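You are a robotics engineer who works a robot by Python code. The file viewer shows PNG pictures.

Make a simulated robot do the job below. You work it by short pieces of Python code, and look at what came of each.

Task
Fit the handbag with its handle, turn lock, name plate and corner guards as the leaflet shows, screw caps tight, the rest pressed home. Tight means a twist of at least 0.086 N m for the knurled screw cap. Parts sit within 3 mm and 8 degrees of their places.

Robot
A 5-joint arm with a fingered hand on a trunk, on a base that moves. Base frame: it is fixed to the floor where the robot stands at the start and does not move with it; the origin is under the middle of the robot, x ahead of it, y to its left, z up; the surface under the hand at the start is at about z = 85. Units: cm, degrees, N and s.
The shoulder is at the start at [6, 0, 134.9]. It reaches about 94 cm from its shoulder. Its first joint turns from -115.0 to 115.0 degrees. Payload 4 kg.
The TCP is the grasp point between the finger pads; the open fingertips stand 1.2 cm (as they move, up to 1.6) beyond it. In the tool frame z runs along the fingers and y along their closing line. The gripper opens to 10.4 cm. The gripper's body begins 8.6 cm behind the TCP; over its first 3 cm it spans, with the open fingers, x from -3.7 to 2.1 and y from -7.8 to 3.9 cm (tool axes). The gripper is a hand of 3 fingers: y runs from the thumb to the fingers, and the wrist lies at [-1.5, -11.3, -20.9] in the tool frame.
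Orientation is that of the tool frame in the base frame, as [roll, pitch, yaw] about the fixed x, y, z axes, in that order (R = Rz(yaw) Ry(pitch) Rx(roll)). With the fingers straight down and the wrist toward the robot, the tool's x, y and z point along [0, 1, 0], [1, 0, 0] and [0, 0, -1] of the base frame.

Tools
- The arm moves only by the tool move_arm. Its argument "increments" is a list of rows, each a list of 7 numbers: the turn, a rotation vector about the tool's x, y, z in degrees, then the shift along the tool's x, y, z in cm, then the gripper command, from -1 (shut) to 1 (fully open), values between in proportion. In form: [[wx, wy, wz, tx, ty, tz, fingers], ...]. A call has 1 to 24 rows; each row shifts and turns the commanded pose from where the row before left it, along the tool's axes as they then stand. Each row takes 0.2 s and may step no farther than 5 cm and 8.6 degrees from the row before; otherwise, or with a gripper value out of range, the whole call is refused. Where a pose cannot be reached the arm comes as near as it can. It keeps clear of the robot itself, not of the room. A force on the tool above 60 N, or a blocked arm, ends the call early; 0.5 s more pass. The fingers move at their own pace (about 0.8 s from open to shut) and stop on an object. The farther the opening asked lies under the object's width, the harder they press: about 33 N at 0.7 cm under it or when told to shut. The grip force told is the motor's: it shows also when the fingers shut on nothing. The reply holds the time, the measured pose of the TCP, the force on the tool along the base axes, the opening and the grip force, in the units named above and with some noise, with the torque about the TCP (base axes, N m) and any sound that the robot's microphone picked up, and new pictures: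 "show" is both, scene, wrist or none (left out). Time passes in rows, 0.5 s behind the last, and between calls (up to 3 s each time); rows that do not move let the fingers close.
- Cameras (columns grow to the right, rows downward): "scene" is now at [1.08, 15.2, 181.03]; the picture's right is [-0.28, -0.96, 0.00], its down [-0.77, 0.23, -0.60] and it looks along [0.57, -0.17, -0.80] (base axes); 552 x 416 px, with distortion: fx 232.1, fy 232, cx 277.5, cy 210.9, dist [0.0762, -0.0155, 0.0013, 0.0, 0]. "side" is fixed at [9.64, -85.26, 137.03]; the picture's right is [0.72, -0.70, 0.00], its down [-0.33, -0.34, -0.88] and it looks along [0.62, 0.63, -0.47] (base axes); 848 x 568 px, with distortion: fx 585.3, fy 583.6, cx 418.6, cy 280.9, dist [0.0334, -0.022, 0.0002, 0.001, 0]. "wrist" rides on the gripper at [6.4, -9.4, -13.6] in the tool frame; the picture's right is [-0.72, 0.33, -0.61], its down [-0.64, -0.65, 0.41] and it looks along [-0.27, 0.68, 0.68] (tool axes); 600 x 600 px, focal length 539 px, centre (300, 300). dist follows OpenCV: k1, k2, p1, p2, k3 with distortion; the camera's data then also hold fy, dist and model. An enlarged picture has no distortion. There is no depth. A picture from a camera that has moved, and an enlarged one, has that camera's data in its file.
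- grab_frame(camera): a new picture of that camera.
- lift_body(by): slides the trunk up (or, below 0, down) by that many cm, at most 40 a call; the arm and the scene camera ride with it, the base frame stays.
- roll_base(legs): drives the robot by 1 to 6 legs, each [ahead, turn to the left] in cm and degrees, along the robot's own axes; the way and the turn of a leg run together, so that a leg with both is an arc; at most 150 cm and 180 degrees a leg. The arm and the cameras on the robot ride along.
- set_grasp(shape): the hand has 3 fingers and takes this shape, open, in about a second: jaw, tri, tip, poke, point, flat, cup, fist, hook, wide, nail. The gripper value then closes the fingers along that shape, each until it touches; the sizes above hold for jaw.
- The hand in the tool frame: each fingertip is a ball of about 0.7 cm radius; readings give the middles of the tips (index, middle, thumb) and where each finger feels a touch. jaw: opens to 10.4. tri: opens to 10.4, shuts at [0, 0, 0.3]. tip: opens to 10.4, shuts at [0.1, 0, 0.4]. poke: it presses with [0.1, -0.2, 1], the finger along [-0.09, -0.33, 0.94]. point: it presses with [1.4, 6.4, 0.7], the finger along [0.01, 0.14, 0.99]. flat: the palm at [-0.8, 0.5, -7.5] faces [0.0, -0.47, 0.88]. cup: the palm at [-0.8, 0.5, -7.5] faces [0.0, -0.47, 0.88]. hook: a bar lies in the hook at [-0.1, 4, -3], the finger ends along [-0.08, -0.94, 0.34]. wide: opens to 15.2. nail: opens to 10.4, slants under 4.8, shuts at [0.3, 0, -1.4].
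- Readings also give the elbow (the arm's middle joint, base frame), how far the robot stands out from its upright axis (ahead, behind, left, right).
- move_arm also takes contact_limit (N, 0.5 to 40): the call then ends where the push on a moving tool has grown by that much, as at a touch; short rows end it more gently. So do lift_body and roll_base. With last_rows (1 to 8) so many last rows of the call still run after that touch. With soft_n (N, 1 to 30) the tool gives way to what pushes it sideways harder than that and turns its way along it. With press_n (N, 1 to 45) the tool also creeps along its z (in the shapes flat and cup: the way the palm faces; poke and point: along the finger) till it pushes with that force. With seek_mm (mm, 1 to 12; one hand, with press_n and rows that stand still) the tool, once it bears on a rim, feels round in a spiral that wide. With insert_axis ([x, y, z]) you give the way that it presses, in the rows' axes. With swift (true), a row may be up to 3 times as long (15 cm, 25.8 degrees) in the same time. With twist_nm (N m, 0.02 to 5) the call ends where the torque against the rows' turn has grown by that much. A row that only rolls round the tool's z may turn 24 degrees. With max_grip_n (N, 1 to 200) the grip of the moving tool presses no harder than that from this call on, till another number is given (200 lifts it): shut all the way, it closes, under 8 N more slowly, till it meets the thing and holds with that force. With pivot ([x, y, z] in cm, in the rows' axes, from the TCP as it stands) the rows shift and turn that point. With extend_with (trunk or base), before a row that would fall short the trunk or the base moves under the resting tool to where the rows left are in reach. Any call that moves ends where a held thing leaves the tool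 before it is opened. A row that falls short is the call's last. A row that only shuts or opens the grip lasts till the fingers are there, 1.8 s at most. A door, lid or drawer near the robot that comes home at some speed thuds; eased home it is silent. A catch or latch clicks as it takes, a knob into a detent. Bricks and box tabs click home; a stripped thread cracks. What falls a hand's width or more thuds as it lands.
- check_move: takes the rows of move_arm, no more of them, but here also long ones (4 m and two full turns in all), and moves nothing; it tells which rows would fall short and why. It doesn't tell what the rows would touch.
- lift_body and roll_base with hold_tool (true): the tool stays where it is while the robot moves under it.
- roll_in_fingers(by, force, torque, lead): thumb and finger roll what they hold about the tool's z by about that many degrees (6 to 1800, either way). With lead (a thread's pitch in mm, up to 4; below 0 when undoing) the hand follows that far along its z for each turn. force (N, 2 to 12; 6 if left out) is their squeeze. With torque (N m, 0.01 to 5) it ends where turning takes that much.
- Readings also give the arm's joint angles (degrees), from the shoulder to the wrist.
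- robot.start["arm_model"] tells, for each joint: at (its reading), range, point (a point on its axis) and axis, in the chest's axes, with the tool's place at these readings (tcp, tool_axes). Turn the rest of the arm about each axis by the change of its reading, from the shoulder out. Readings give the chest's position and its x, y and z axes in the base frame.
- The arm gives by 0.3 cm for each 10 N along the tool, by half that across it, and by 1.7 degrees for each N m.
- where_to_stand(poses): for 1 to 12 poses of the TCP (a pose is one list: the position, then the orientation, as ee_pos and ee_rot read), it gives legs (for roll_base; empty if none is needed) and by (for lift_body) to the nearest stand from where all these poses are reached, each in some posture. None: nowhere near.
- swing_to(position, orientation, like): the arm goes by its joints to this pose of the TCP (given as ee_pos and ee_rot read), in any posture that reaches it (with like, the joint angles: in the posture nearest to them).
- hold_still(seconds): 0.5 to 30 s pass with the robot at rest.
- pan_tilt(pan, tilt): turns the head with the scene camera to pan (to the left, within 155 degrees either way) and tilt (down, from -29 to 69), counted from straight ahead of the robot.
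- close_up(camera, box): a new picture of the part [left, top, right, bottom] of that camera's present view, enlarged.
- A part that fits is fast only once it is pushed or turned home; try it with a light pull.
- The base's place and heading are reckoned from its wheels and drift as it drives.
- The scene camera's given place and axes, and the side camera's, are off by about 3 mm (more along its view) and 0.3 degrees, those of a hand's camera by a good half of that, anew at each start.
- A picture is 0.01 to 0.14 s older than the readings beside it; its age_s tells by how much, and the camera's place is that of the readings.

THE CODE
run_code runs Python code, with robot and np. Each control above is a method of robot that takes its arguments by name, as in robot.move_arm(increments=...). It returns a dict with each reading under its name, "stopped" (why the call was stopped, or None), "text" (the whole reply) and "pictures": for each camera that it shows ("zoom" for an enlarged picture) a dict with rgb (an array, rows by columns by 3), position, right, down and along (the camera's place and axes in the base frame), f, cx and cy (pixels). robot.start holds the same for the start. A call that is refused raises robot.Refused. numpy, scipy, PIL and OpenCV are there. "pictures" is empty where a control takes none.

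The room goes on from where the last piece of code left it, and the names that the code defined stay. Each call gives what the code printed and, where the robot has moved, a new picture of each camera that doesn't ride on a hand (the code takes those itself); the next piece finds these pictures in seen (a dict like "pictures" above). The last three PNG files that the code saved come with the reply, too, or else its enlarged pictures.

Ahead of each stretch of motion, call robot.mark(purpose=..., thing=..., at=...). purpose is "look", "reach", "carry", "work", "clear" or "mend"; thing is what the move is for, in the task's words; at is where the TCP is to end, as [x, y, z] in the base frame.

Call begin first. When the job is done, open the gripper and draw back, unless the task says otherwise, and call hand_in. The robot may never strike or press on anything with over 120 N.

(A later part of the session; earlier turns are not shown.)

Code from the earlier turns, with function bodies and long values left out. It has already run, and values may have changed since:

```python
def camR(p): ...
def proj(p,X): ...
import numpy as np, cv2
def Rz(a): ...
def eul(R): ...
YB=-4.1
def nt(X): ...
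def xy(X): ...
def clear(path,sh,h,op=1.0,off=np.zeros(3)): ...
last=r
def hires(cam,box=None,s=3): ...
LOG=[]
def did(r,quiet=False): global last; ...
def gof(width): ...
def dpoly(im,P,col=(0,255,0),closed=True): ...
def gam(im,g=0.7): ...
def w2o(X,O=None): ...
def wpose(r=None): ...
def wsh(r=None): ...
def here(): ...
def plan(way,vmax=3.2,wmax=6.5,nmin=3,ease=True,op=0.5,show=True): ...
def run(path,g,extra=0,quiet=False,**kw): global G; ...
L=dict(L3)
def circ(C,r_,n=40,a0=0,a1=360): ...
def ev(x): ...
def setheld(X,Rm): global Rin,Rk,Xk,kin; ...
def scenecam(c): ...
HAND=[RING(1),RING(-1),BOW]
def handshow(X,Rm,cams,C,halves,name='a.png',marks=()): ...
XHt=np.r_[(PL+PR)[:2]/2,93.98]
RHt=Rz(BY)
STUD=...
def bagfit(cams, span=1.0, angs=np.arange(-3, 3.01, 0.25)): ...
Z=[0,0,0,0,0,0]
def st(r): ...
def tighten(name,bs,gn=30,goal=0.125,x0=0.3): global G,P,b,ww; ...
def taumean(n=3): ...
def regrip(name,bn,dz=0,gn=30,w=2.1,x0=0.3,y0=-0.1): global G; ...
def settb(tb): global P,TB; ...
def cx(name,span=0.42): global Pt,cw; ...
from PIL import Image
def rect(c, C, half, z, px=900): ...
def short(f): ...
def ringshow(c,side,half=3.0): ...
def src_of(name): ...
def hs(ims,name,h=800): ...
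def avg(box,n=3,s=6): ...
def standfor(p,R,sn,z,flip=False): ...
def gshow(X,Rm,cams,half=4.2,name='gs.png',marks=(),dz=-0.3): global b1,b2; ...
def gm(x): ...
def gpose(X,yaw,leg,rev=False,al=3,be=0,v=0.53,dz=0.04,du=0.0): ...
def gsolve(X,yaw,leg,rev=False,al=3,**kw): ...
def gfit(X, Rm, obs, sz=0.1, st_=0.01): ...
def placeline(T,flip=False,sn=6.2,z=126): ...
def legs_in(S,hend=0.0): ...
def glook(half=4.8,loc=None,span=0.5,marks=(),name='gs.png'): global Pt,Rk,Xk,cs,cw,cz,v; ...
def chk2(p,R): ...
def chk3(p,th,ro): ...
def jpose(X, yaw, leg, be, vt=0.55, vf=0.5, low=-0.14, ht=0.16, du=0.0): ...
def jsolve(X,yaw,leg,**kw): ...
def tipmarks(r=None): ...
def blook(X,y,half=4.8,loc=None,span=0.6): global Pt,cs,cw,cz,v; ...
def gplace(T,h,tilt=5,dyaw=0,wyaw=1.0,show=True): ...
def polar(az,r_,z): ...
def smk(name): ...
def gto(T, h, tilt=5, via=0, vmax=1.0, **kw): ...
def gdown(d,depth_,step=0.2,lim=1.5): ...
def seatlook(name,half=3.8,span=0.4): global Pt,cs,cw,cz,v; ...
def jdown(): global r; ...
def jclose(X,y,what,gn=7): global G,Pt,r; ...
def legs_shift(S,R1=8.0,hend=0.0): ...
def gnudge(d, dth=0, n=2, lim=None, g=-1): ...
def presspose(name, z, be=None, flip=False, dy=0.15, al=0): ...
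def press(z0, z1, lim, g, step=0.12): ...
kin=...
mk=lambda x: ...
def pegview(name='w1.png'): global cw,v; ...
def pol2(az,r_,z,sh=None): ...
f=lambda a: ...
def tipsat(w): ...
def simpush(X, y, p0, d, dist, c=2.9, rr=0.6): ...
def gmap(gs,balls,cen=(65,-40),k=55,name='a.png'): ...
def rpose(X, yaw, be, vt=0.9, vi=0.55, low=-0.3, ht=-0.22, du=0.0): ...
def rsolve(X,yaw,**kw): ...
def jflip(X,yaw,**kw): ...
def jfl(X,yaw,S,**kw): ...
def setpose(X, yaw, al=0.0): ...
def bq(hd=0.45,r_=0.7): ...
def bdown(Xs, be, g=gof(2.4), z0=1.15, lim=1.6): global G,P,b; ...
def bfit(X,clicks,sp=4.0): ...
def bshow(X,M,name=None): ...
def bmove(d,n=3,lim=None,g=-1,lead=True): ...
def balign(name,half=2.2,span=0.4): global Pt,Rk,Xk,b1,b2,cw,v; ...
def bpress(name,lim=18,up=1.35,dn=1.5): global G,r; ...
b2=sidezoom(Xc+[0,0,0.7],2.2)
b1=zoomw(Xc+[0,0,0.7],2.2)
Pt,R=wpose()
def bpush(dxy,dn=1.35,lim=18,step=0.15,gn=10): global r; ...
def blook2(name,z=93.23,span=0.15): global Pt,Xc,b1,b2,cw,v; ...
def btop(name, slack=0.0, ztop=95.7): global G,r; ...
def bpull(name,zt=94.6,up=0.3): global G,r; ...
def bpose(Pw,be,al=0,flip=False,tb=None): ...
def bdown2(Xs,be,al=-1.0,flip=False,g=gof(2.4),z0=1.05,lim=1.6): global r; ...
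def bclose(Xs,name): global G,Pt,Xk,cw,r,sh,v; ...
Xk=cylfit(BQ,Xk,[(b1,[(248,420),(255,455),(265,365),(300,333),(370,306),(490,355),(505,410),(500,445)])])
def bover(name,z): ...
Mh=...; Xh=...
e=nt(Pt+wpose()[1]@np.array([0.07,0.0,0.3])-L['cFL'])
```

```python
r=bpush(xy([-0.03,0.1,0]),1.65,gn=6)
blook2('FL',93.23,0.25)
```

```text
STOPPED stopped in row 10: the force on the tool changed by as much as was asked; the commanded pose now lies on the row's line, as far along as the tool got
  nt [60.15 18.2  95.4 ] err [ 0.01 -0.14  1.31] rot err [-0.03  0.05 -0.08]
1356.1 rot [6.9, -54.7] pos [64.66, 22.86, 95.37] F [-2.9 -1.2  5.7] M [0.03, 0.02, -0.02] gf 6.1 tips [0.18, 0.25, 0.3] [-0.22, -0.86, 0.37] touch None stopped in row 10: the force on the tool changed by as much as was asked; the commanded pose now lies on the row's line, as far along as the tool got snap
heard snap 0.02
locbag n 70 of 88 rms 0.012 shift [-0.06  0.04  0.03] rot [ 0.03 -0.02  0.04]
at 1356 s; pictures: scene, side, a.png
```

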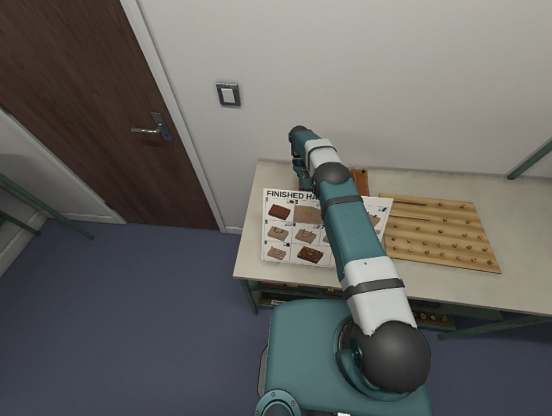

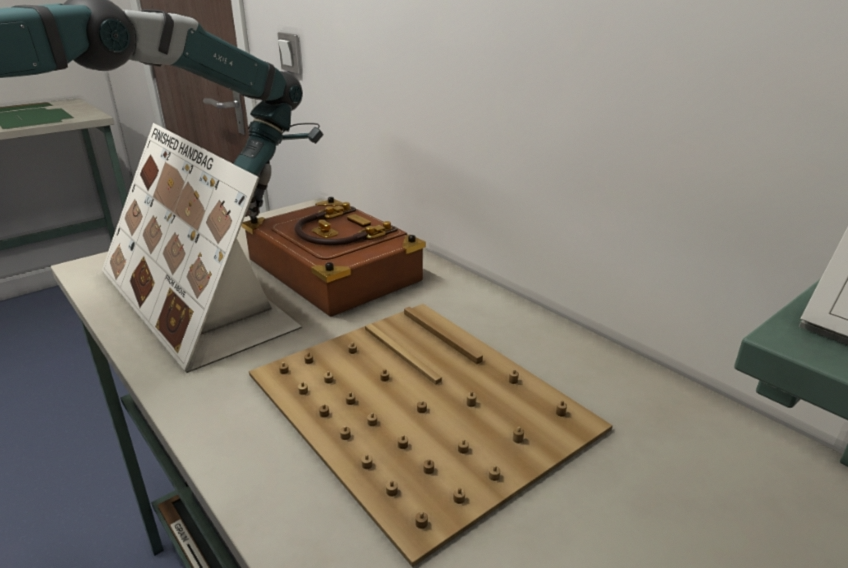

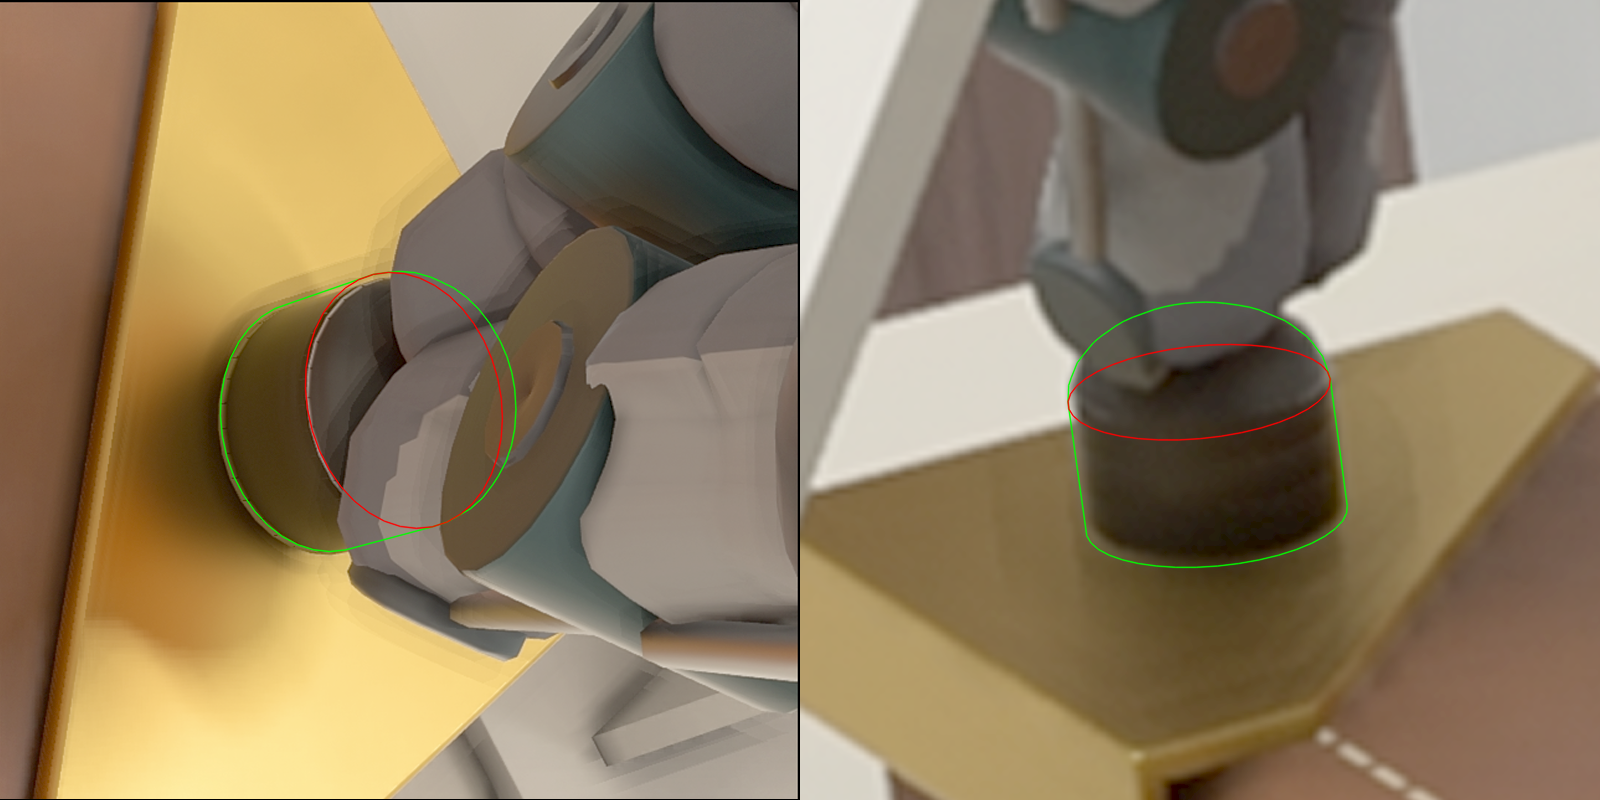

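```python
bpull('FL')
blook2('FL',93.23,0.25)
```

```text
nt [60.11 18.31 94.65] err [ 0.05  0.09 -0.2 ] rot err [-0.03 -0.07  0.03]
1357.5 rot [6.9, -54.7] pos [64.57, 22.92, 94.62] F [-0.8  0.5  0.6] M [-0.02, -0.02, 0.01] gf 0.0 tips [-0.01, 1.8, 0.39] [0.01, -1.89, 0.33] touch None None 
1358.6 rot [6.9, -54.7] pos [64.55, 22.92, 94.59] F [-0.1 -0.   0.2] M [-0.01, -0.01, -0.01] gf 6.8 tips [0.07, 1.03, 0.39] [-0.08, -1.44, 0.35] touch [[0.15, 0.46, 0.39], None, [0.09, -0.81, 0.24]] None 
  nt [60.06 18.36 95.06] err [-0.02  0.05  0.15] rot err [ 0.04 -0.13 -0.01]
1360.1 rot [7.0, -54.7] pos [64.54, 22.94, 95.07] F [-1.2  0.2 -1.3] M [0.0, 0.01, 0.02] gf 5.2 tips [0.15, 0.87, 0.31] [-0.01, -1.15, 0.18] touch [[0.16, 0.49, 0.67], None, [0.08, -0.8, 0.61]] None 
pull [-1.2  0.2 -1.3] 1.16
locbag n 69 of 90 rms 0.009 shift [0.   0.01 0.02] rot [ 0.01 -0.02 -0.06]
at 1360 s; pictures: scene, side, a.png
```

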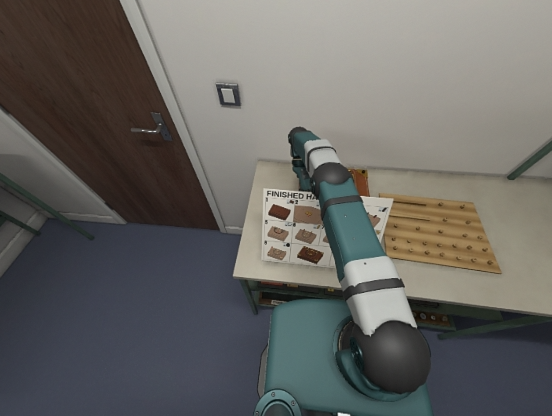

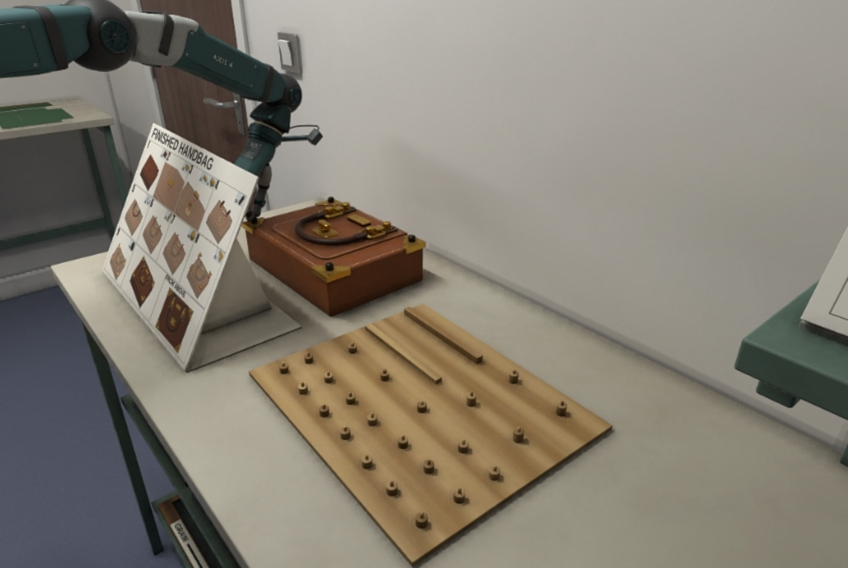

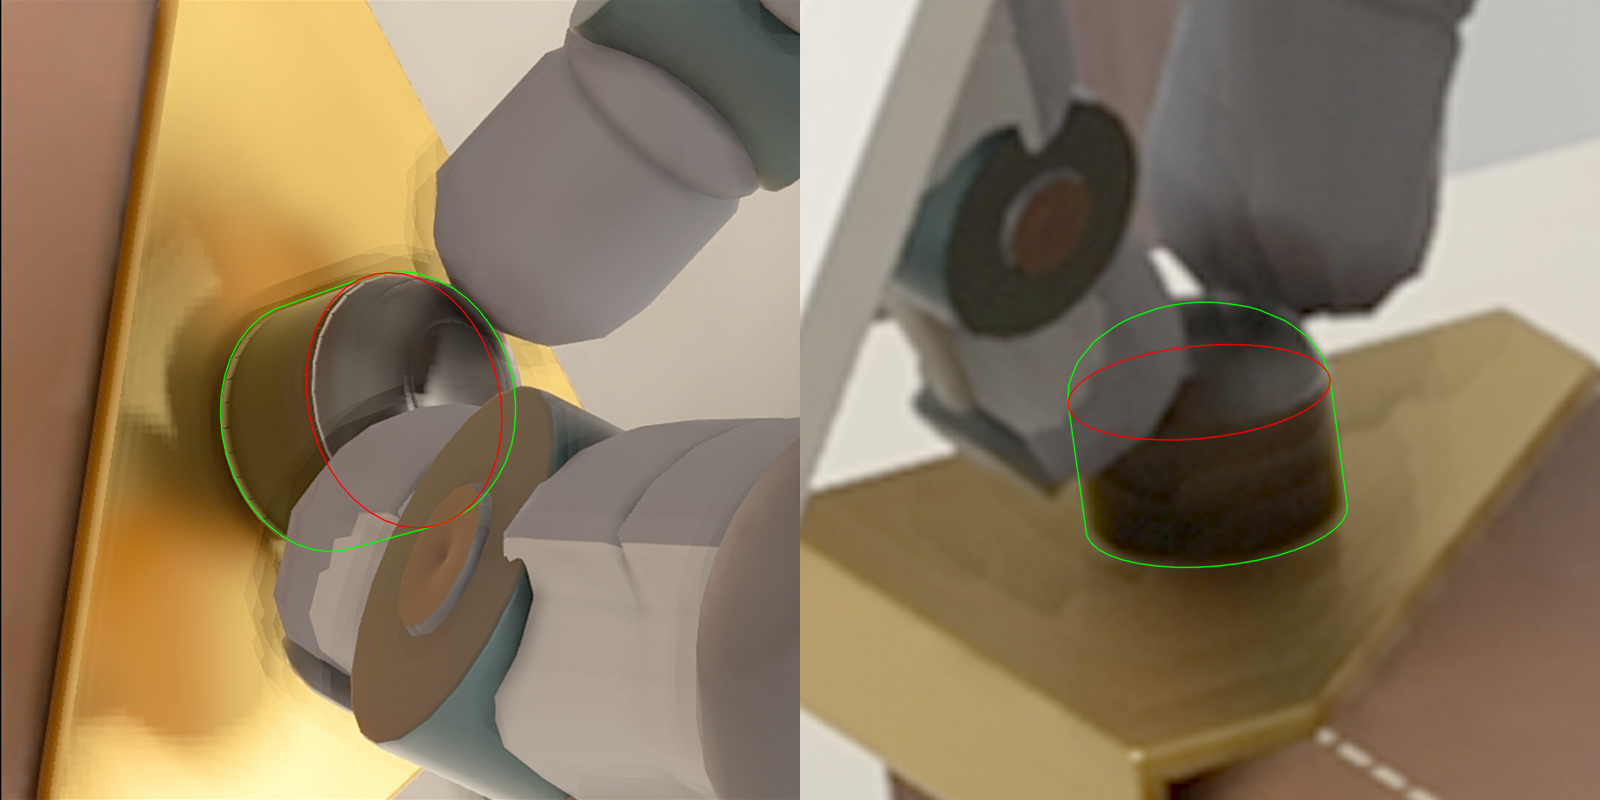

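```python
p0,th0,ro0=here();pe=xy([54,-22,117])
way=[(p0+[0,0,3],th0,ro0),(xy([61.3,13,104]),th0+2,ro0),(xy([61,-4,112]),th0+4,ro0-2),(pe,th0+6,ro0-6)]
path=plan(way,vmax=3.6,op=0.5);print(clear(path[-6:],*wsh(),1.0))
cl=clear(path,*wsh(),0.5)
if min(cl.values())>3.5:
    robot.mark(purpose='clear',thing='handbag',at=w2o(pe).tolist())
    r=did(robot.move_arm(increments=[Z+[gof(2.4)]]),True)
    n=len(path);gs=np.interp(np.arange(n),[1,5,n-7,n-3],[gof(2.4),0,0,1])
    r=run(path,gs,quiet=True,extra=1);st(r);print(r['gripper_width'],r['joint angles'])
```

```text
rows 16 clear {'fore': 7.8, 'upper': 15.1, 'hand': 8.8, 'cam': 19.9, 'tip': 6.0, 'fing': 5.9} qmin [-14.  51.  40. 102. 163.  65.] qmax [ 29.4  76.6  53.4 108.1 168.8  67.8]
{'fore': 21.5, 'upper': 26.8, 'hand': 12.2, 'cam': 23.7, 'tip': 3.6, 'fing': 5.4}
  nt [ 53.93 -22.12 116.92] err [-0.07 -0.12 -0.08] rot err [0.38 0.15 0.25]
1365.2 rot [9.4, -92.3] pos [66.52, -17.98, 116.96] F [0.1 0.2 0.7] M [-0.03, -0.01, 0.0] gf 0.1 tips [0.02, 5.78, 0.22] [0.09, -6.02, 0.14] touch None None 
9.76 [29.6, 51.8, 0.0, 52.6, 0.0, 108.1, 162.3]
at 1365 s; pictures: scene, side
```

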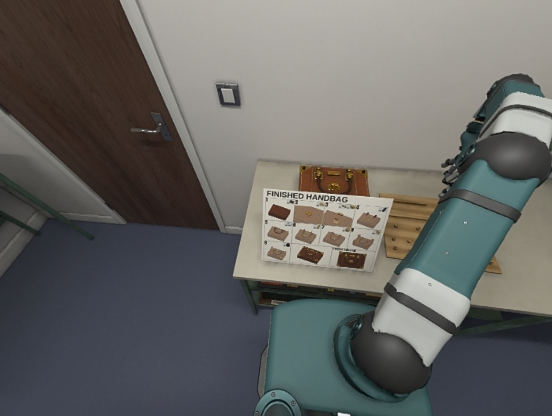

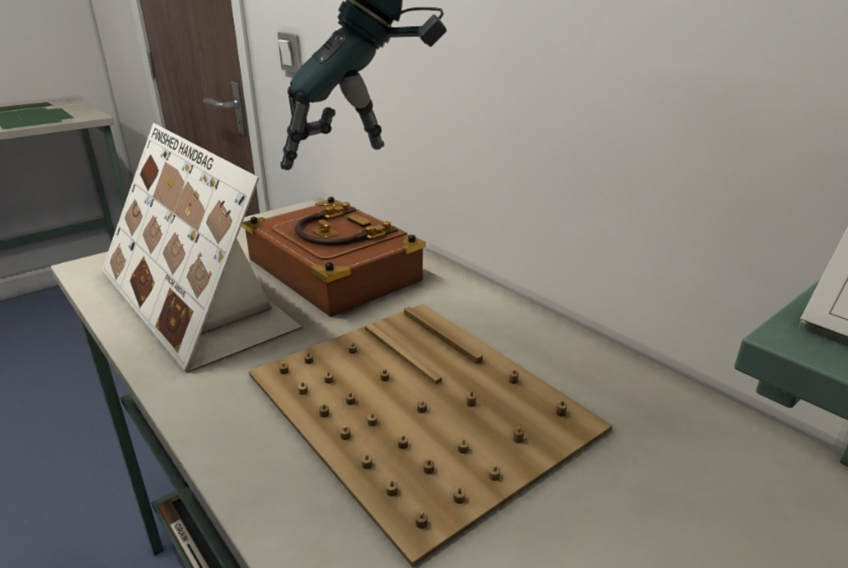

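```python
c=avg([235,185,440,320]);Image.fromarray(gam(c['rgb'],0.75)).resize((1500,int(1500*c['rgb'].shape[0]/c['rgb'].shape[1]))).save('f1.png')
c2=hires('scene',[290,155,380,205],6);Image.fromarray(gam(c2['rgb'],0.75)).resize((1400,int(1400*c2['rgb'].shape[0]/c2['rgb'].shape[1]))).save('f2.png')
c3=hires('scene',[255,185,398,278],6);Image.fromarray(c3['rgb']).resize((1700,int(1700*c3['rgb'].shape[0]/c3['rgb'].shape[1]))).save('f3.png')
print(bagfit([c],0.5,np.arange(-1.5,1.51,0.25)))
```

```text
bagfit n [262] rms 0.009 centre [-0.01 -0.    0.  ] LB [-0.01 -0.01  0.  ] an -0.04
[-0.01  0.05 -0.04]
at 1372 s; pictures: f1.png, f2.png, f3.png
```

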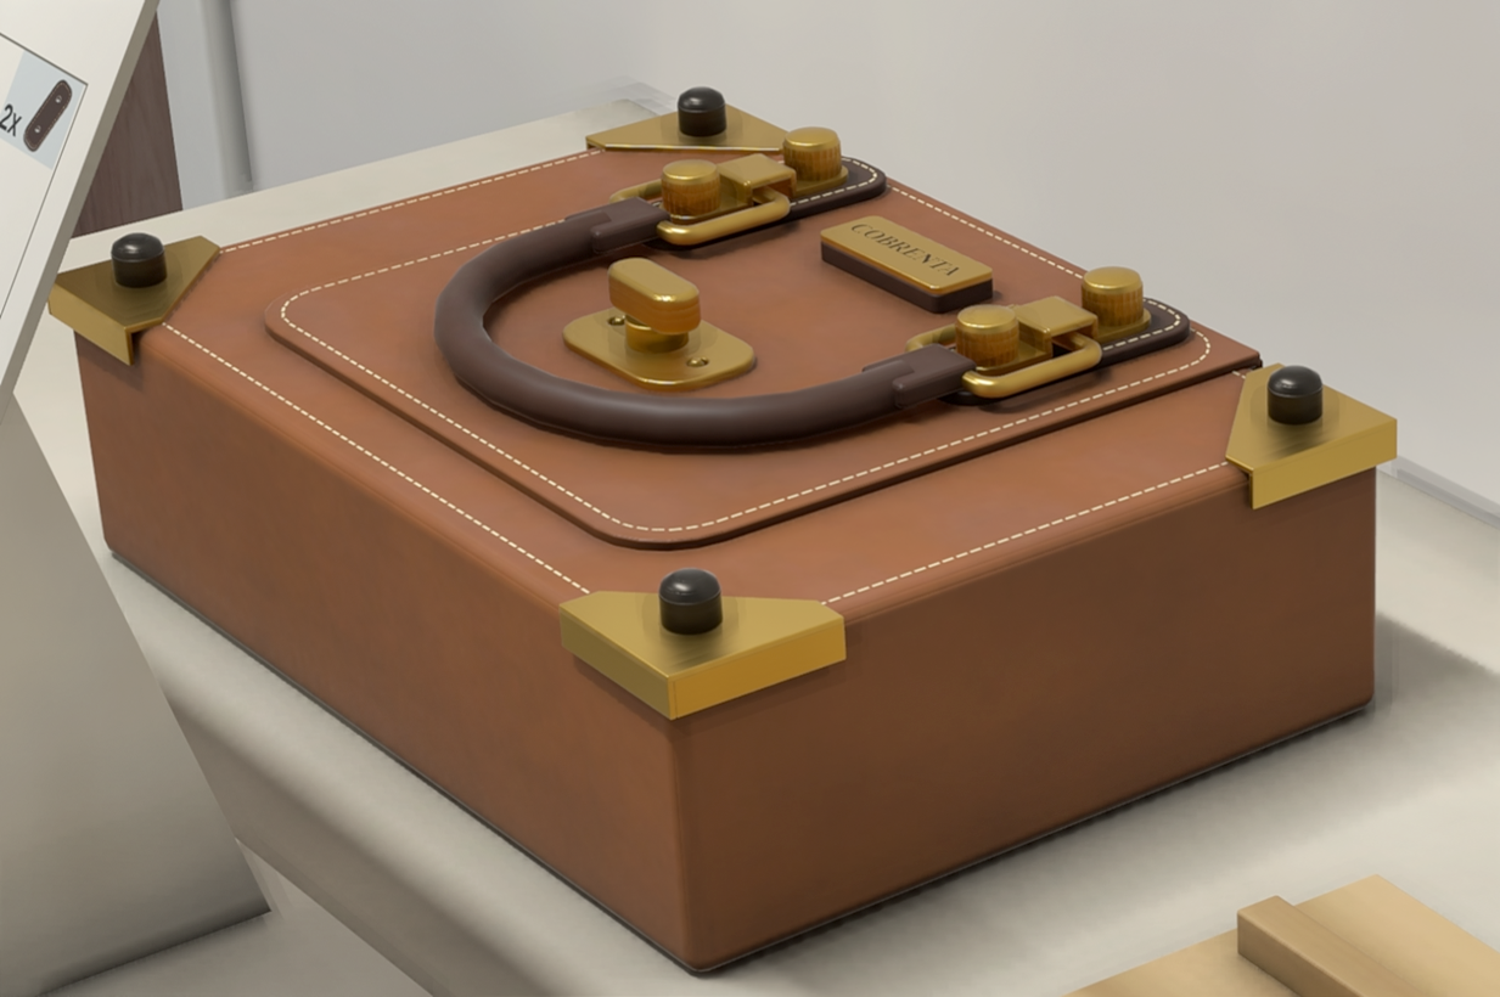

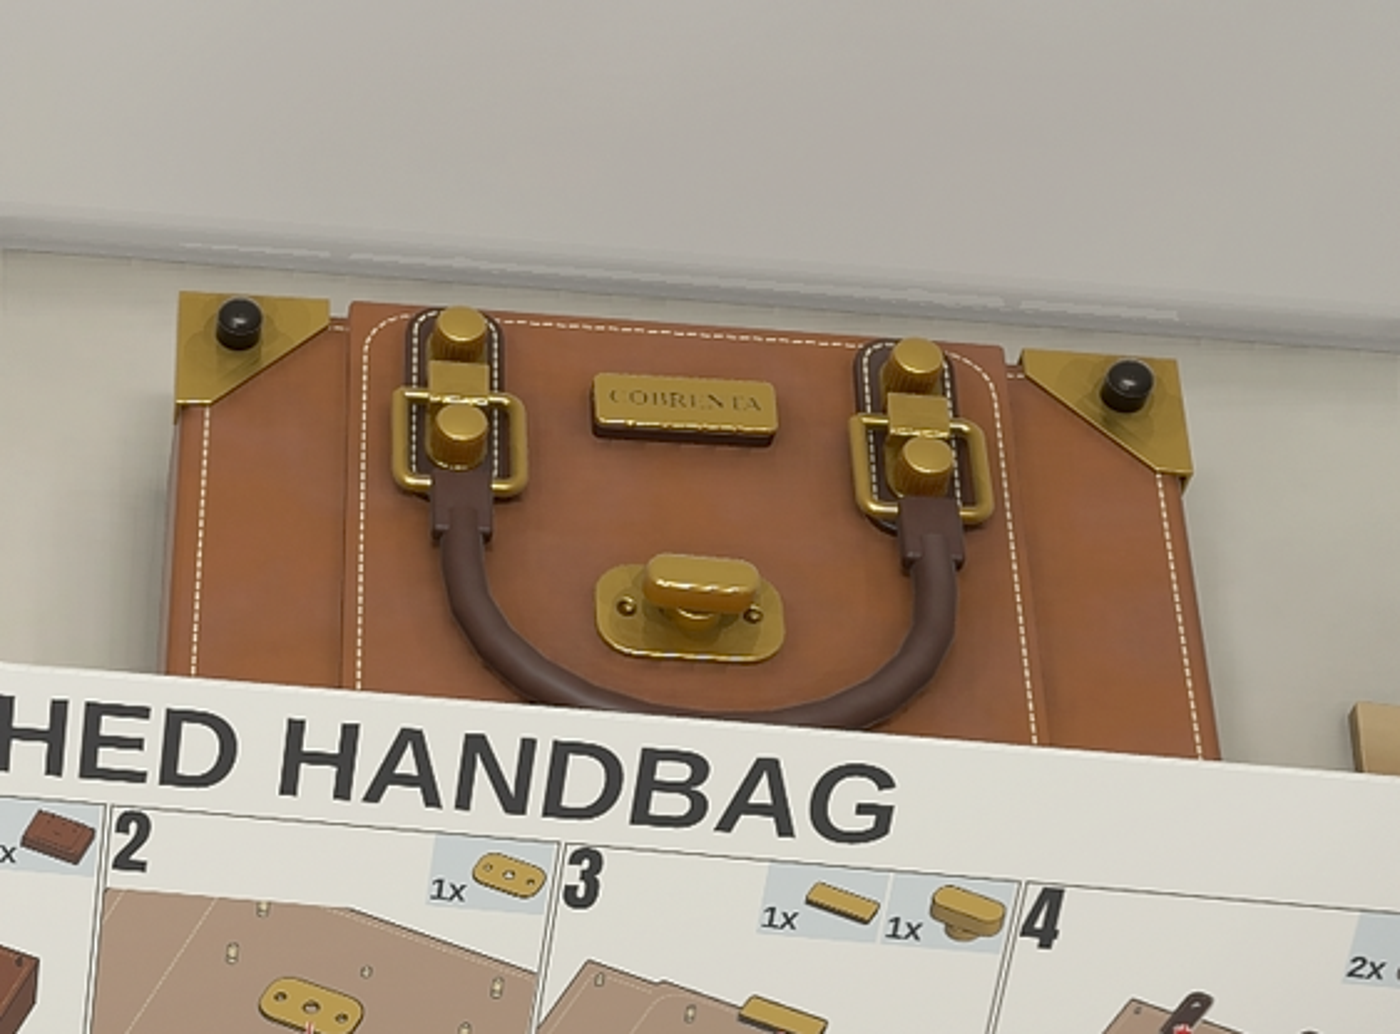

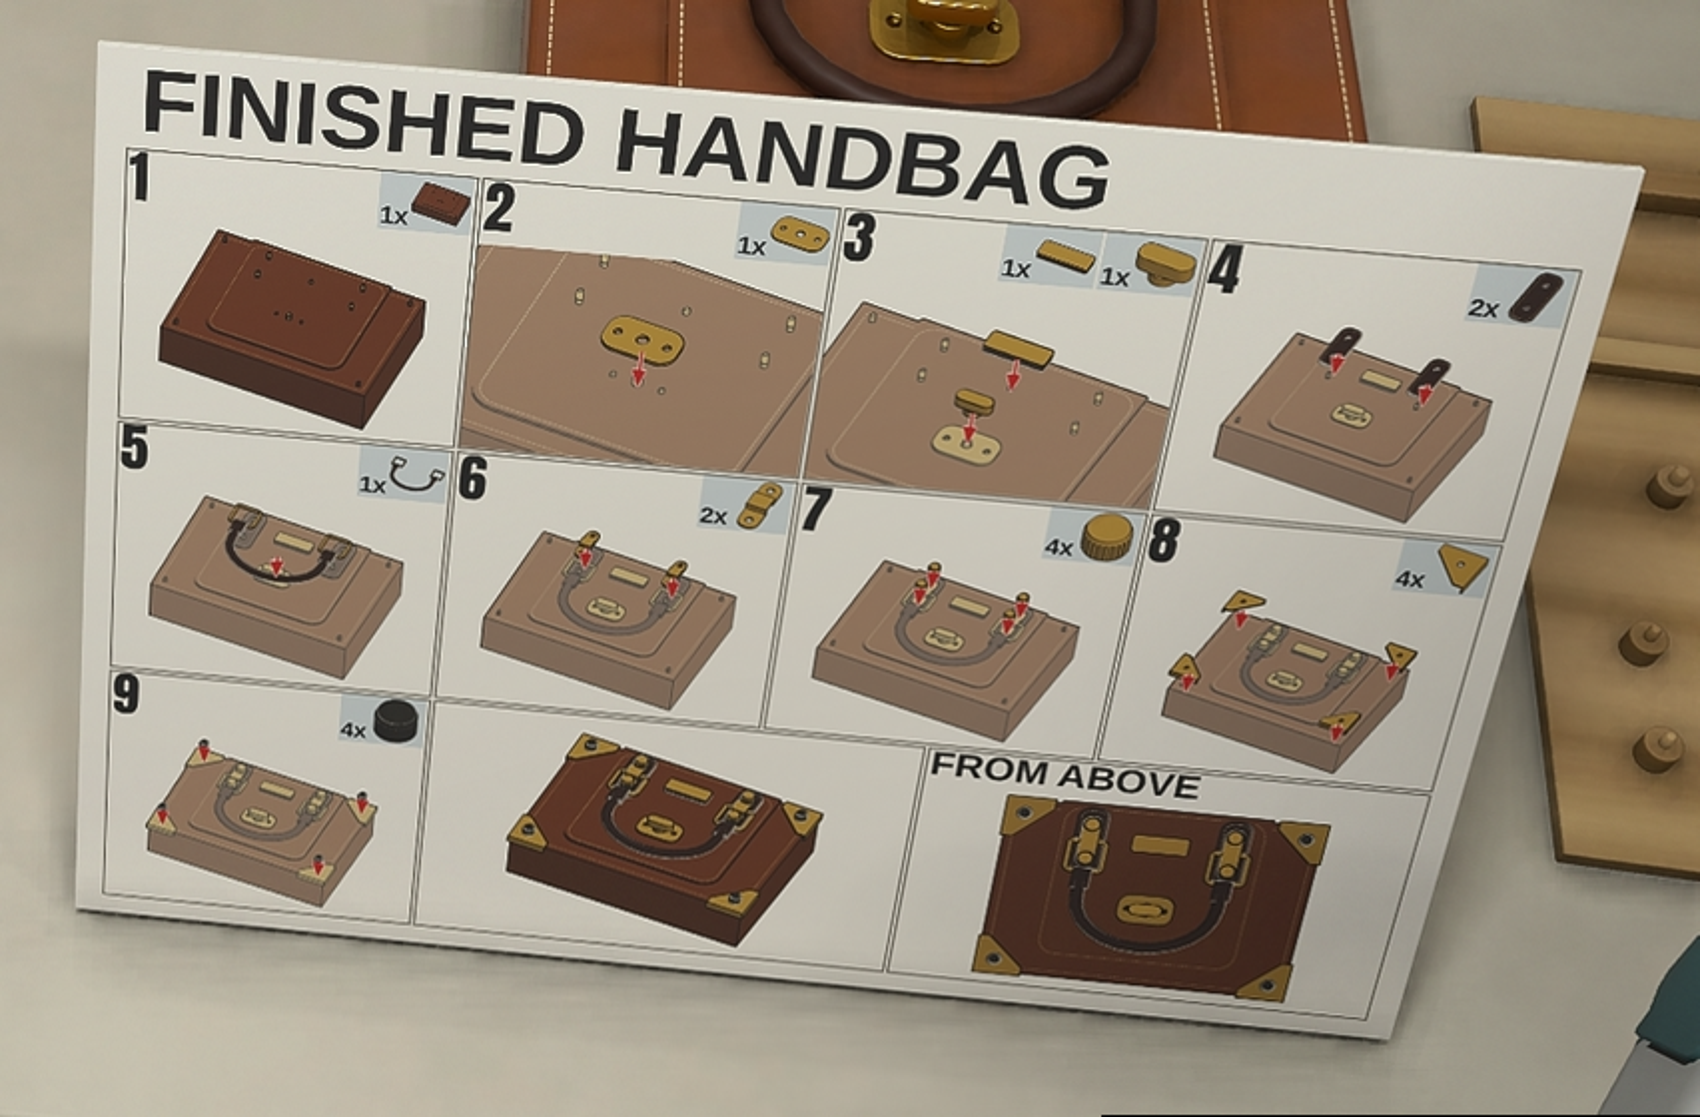

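```python
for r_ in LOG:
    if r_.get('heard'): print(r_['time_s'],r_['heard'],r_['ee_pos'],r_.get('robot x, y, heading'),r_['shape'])
print(len(LOG),'max force',max(np.linalg.norm(r_['force']) for r_ in LOG if 'force' in r_),last['stops so far'])
print(src_of('handshow'));print(src_of('ringshow'));print(nt(XHt),eul(RHt)-[0,0,YB])
```

```text
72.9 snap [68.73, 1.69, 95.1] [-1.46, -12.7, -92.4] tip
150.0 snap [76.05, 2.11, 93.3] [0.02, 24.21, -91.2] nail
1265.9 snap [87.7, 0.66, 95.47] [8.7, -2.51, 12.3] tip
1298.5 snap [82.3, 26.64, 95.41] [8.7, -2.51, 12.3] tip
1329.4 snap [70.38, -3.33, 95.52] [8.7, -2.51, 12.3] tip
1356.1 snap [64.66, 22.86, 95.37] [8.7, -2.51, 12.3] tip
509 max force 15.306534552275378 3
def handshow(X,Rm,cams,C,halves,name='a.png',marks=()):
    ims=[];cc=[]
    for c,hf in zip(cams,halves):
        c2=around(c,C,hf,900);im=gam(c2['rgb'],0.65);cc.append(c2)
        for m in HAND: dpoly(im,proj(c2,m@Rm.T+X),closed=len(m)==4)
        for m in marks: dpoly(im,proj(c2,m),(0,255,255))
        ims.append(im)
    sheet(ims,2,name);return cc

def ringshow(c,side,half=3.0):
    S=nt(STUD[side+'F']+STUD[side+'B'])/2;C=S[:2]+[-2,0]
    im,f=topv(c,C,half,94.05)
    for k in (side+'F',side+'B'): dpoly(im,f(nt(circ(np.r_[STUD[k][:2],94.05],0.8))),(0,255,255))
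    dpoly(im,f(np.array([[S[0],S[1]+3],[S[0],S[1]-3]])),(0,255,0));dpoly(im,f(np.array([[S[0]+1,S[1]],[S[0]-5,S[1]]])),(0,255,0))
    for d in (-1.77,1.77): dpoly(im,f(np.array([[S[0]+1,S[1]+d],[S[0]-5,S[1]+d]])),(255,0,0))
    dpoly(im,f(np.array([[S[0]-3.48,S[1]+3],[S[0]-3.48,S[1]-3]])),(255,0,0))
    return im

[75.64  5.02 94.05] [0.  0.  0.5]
at 1372 s; pictures: none, as the robot has not moved
```

```python
cS=hires('scene',[290,155,380,205],6);cS=scenecam(cS)
handshow(XHt,RHt,[c,cS],XHt+xy([-5,0,0]),[(11,8),(11,8)],'a.png',marks=[circ(np.r_[L['c'+k][:2],93.98],0.7) for k in ('BL','BR','FL','FR')])
hs([ringshow(c,'L'),ringshow(c,'R')],'w1.png',600)
```

```text
at 1375 s; pictures: a.png, w1.png
```

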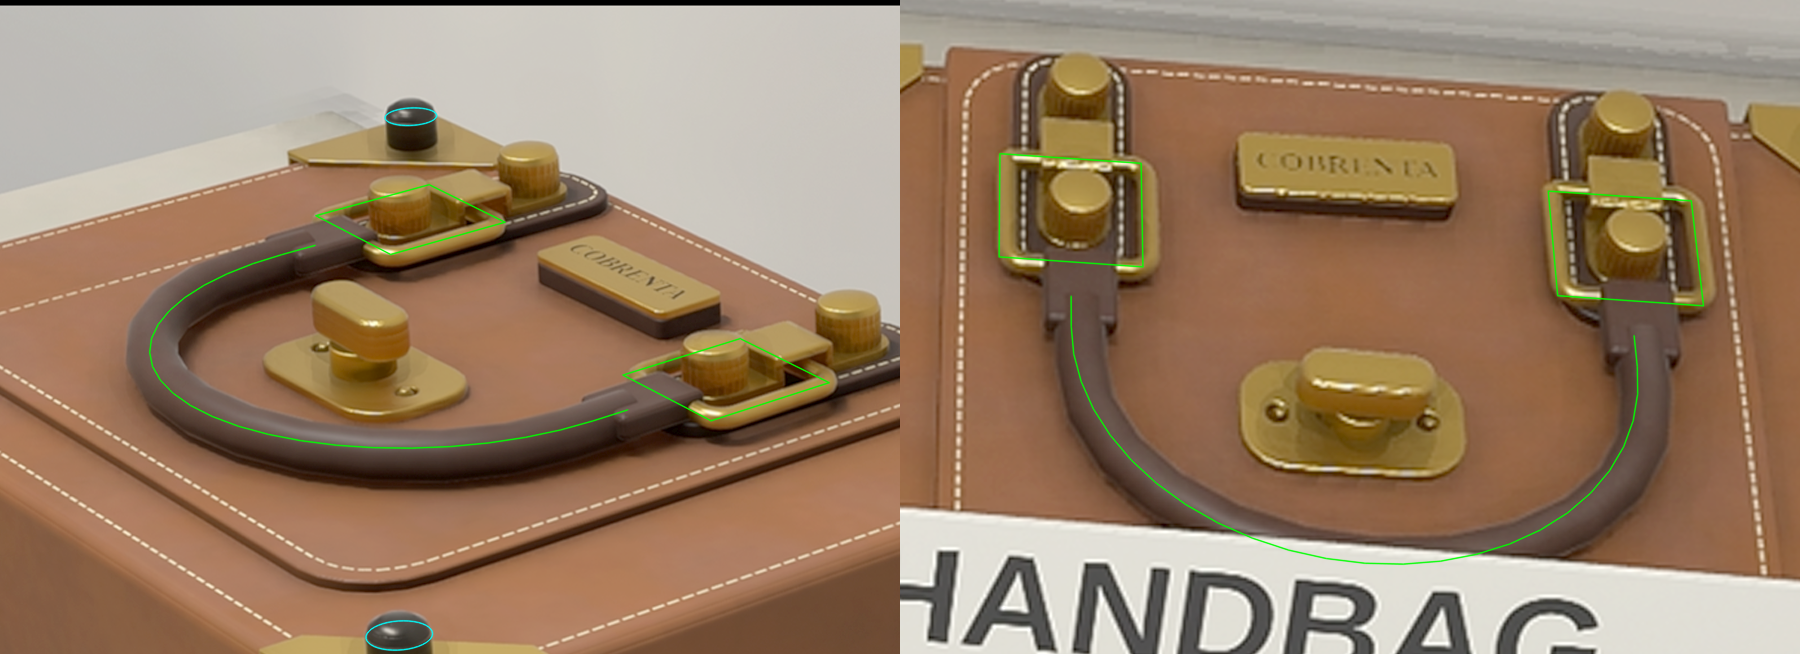

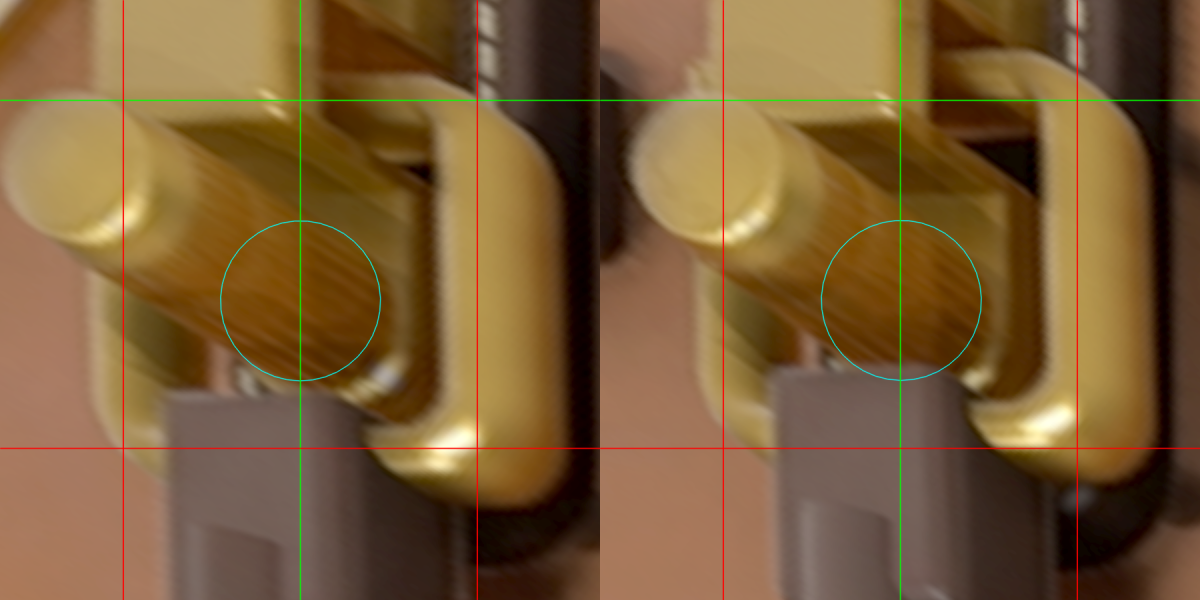

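```python
for n in ['bagfit','topv','tube','RING']: print(src_of(n))
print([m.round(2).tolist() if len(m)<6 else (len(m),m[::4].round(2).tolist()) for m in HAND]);print({k:nt(x) for k,x in STUD.items()},nt(L['post']))
cc=[scenecam(hires('scene',[290,155,380,205],6)) for i in range(3)];cS=dict(cc[0]);cS['rgb']=np.mean([k['rgb'] for k in cc],0).astype(np.uint8)
Dd=bagfit([cS],0.6,np.arange(-1.5,1.51,0.25));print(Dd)
```

```text
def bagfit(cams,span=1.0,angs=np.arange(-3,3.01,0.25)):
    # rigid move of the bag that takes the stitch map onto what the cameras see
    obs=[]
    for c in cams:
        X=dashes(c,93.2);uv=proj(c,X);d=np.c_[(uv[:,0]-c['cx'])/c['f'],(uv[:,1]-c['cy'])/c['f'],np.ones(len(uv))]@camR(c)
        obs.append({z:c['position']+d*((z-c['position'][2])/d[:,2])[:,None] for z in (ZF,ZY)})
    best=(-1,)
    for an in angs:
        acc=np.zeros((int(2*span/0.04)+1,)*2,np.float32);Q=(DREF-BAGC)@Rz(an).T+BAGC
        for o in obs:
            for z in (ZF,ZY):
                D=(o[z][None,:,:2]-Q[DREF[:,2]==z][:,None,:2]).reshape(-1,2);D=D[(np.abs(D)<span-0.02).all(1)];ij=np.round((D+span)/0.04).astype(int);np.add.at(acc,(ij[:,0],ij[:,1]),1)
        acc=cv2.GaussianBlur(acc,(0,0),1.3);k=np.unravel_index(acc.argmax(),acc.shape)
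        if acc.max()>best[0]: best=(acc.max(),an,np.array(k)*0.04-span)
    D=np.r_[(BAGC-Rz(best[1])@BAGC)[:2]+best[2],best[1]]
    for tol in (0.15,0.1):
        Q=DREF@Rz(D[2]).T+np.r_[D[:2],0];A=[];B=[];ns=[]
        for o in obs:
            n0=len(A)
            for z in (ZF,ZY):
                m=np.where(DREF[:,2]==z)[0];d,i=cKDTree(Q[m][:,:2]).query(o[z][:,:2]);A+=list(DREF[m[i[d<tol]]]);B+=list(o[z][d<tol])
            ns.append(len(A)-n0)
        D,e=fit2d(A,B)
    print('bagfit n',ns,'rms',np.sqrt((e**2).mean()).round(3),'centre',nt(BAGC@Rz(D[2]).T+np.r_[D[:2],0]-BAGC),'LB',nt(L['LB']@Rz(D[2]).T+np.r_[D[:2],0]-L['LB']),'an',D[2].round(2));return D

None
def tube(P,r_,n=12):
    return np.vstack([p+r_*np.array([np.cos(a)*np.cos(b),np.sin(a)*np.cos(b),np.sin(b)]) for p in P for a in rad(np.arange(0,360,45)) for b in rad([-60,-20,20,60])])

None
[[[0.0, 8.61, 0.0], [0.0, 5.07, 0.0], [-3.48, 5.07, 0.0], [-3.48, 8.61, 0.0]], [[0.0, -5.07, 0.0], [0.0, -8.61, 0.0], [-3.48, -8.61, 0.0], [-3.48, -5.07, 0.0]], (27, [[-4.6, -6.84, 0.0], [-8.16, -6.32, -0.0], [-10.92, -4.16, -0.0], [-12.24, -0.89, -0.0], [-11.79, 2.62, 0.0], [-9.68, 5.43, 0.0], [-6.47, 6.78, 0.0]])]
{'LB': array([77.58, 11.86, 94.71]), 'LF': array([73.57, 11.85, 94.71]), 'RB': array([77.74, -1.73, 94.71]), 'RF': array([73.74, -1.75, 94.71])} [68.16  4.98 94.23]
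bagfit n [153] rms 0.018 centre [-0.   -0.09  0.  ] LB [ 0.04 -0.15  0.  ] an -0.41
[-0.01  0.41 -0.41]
at 1377 s; pictures: 8794_zoom.png, 8795_zoom.png, 8796_zoom.png
```

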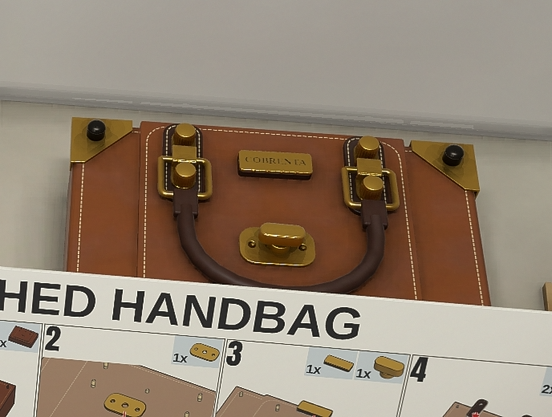

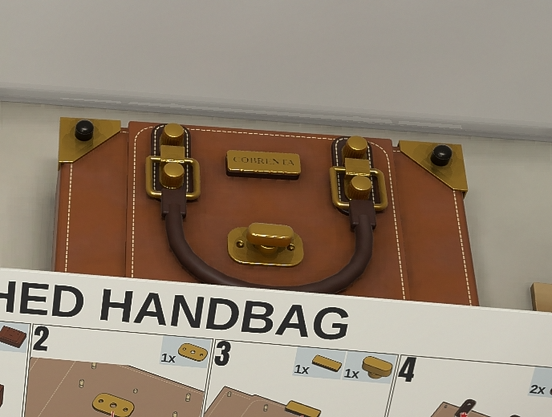

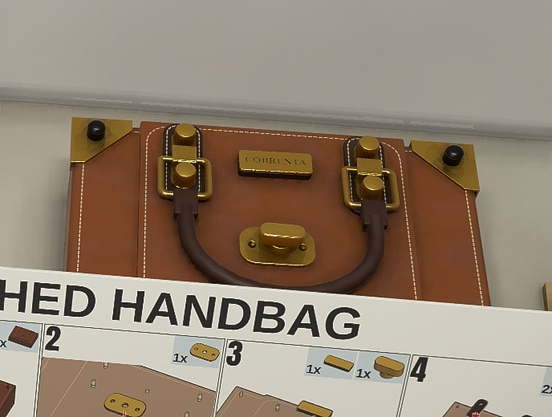

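```python
cT=dict(cS);Mi=Rz(-Dd[2]);cT['position']=Mi@(cS['position']-np.r_[Dd[:2],0]);cT['right'],cT['down'],cT['along']=camR(cS)@Mi.T
print(bagfit([cT],0.3,np.arange(-0.5,0.51,0.25)))
def topimg(c,C,hn,ht,z,k=80):
    n=C[0]+hn-(np.arange(int(2*hn*k))+0.5)/k;t=C[1]+ht-(np.arange(int(2*ht*k))+0.5)/k;N,T=np.meshgrid(n,t,indexing='ij')
    X=np.stack([N,T,np.full_like(N,z)],-1).reshape(-1,3)@Rz(YB).T;uv=proj(c,X).reshape(*N.shape,2).astype(np.float32)
    im=cv2.remap(c['rgb'],uv[...,0],uv[...,1],cv2.INTER_CUBIC);return gam(im,0.7),(lambda q:np.c_[(C[1]+ht-q[:,1])*k-0.5,(C[0]+hn-q[:,0])*k-0.5])
im,f=topimg(cT,(70.5,5.02),7.2,10,93.93)
for m in HAND: dpoly(im,f(nt(m@RHt.T+XHt)),closed=len(m)==4)
dpoly(im,f(nt(np.array([[3,0,0],[-13,0,0]])@RHt.T+XHt)),(0,255,255),closed=False)
Image.fromarray(im).save('a.png')
im2,f=topimg(c,(69.5,5.02),8.2,10,93.93,70)
for m in HAND: dpoly(im2,f(nt(m@RHt.T+XHt)),closed=len(m)==4)
Image.fromarray(im2).save('w1.png')
```

```text
bagfit n [153] rms 0.017 centre [-0. -0.  0.] LB [-0. -0.  0.] an 0.0
[-0. -0.  0.]
at 1377 s; pictures: a.png, w1.png
```

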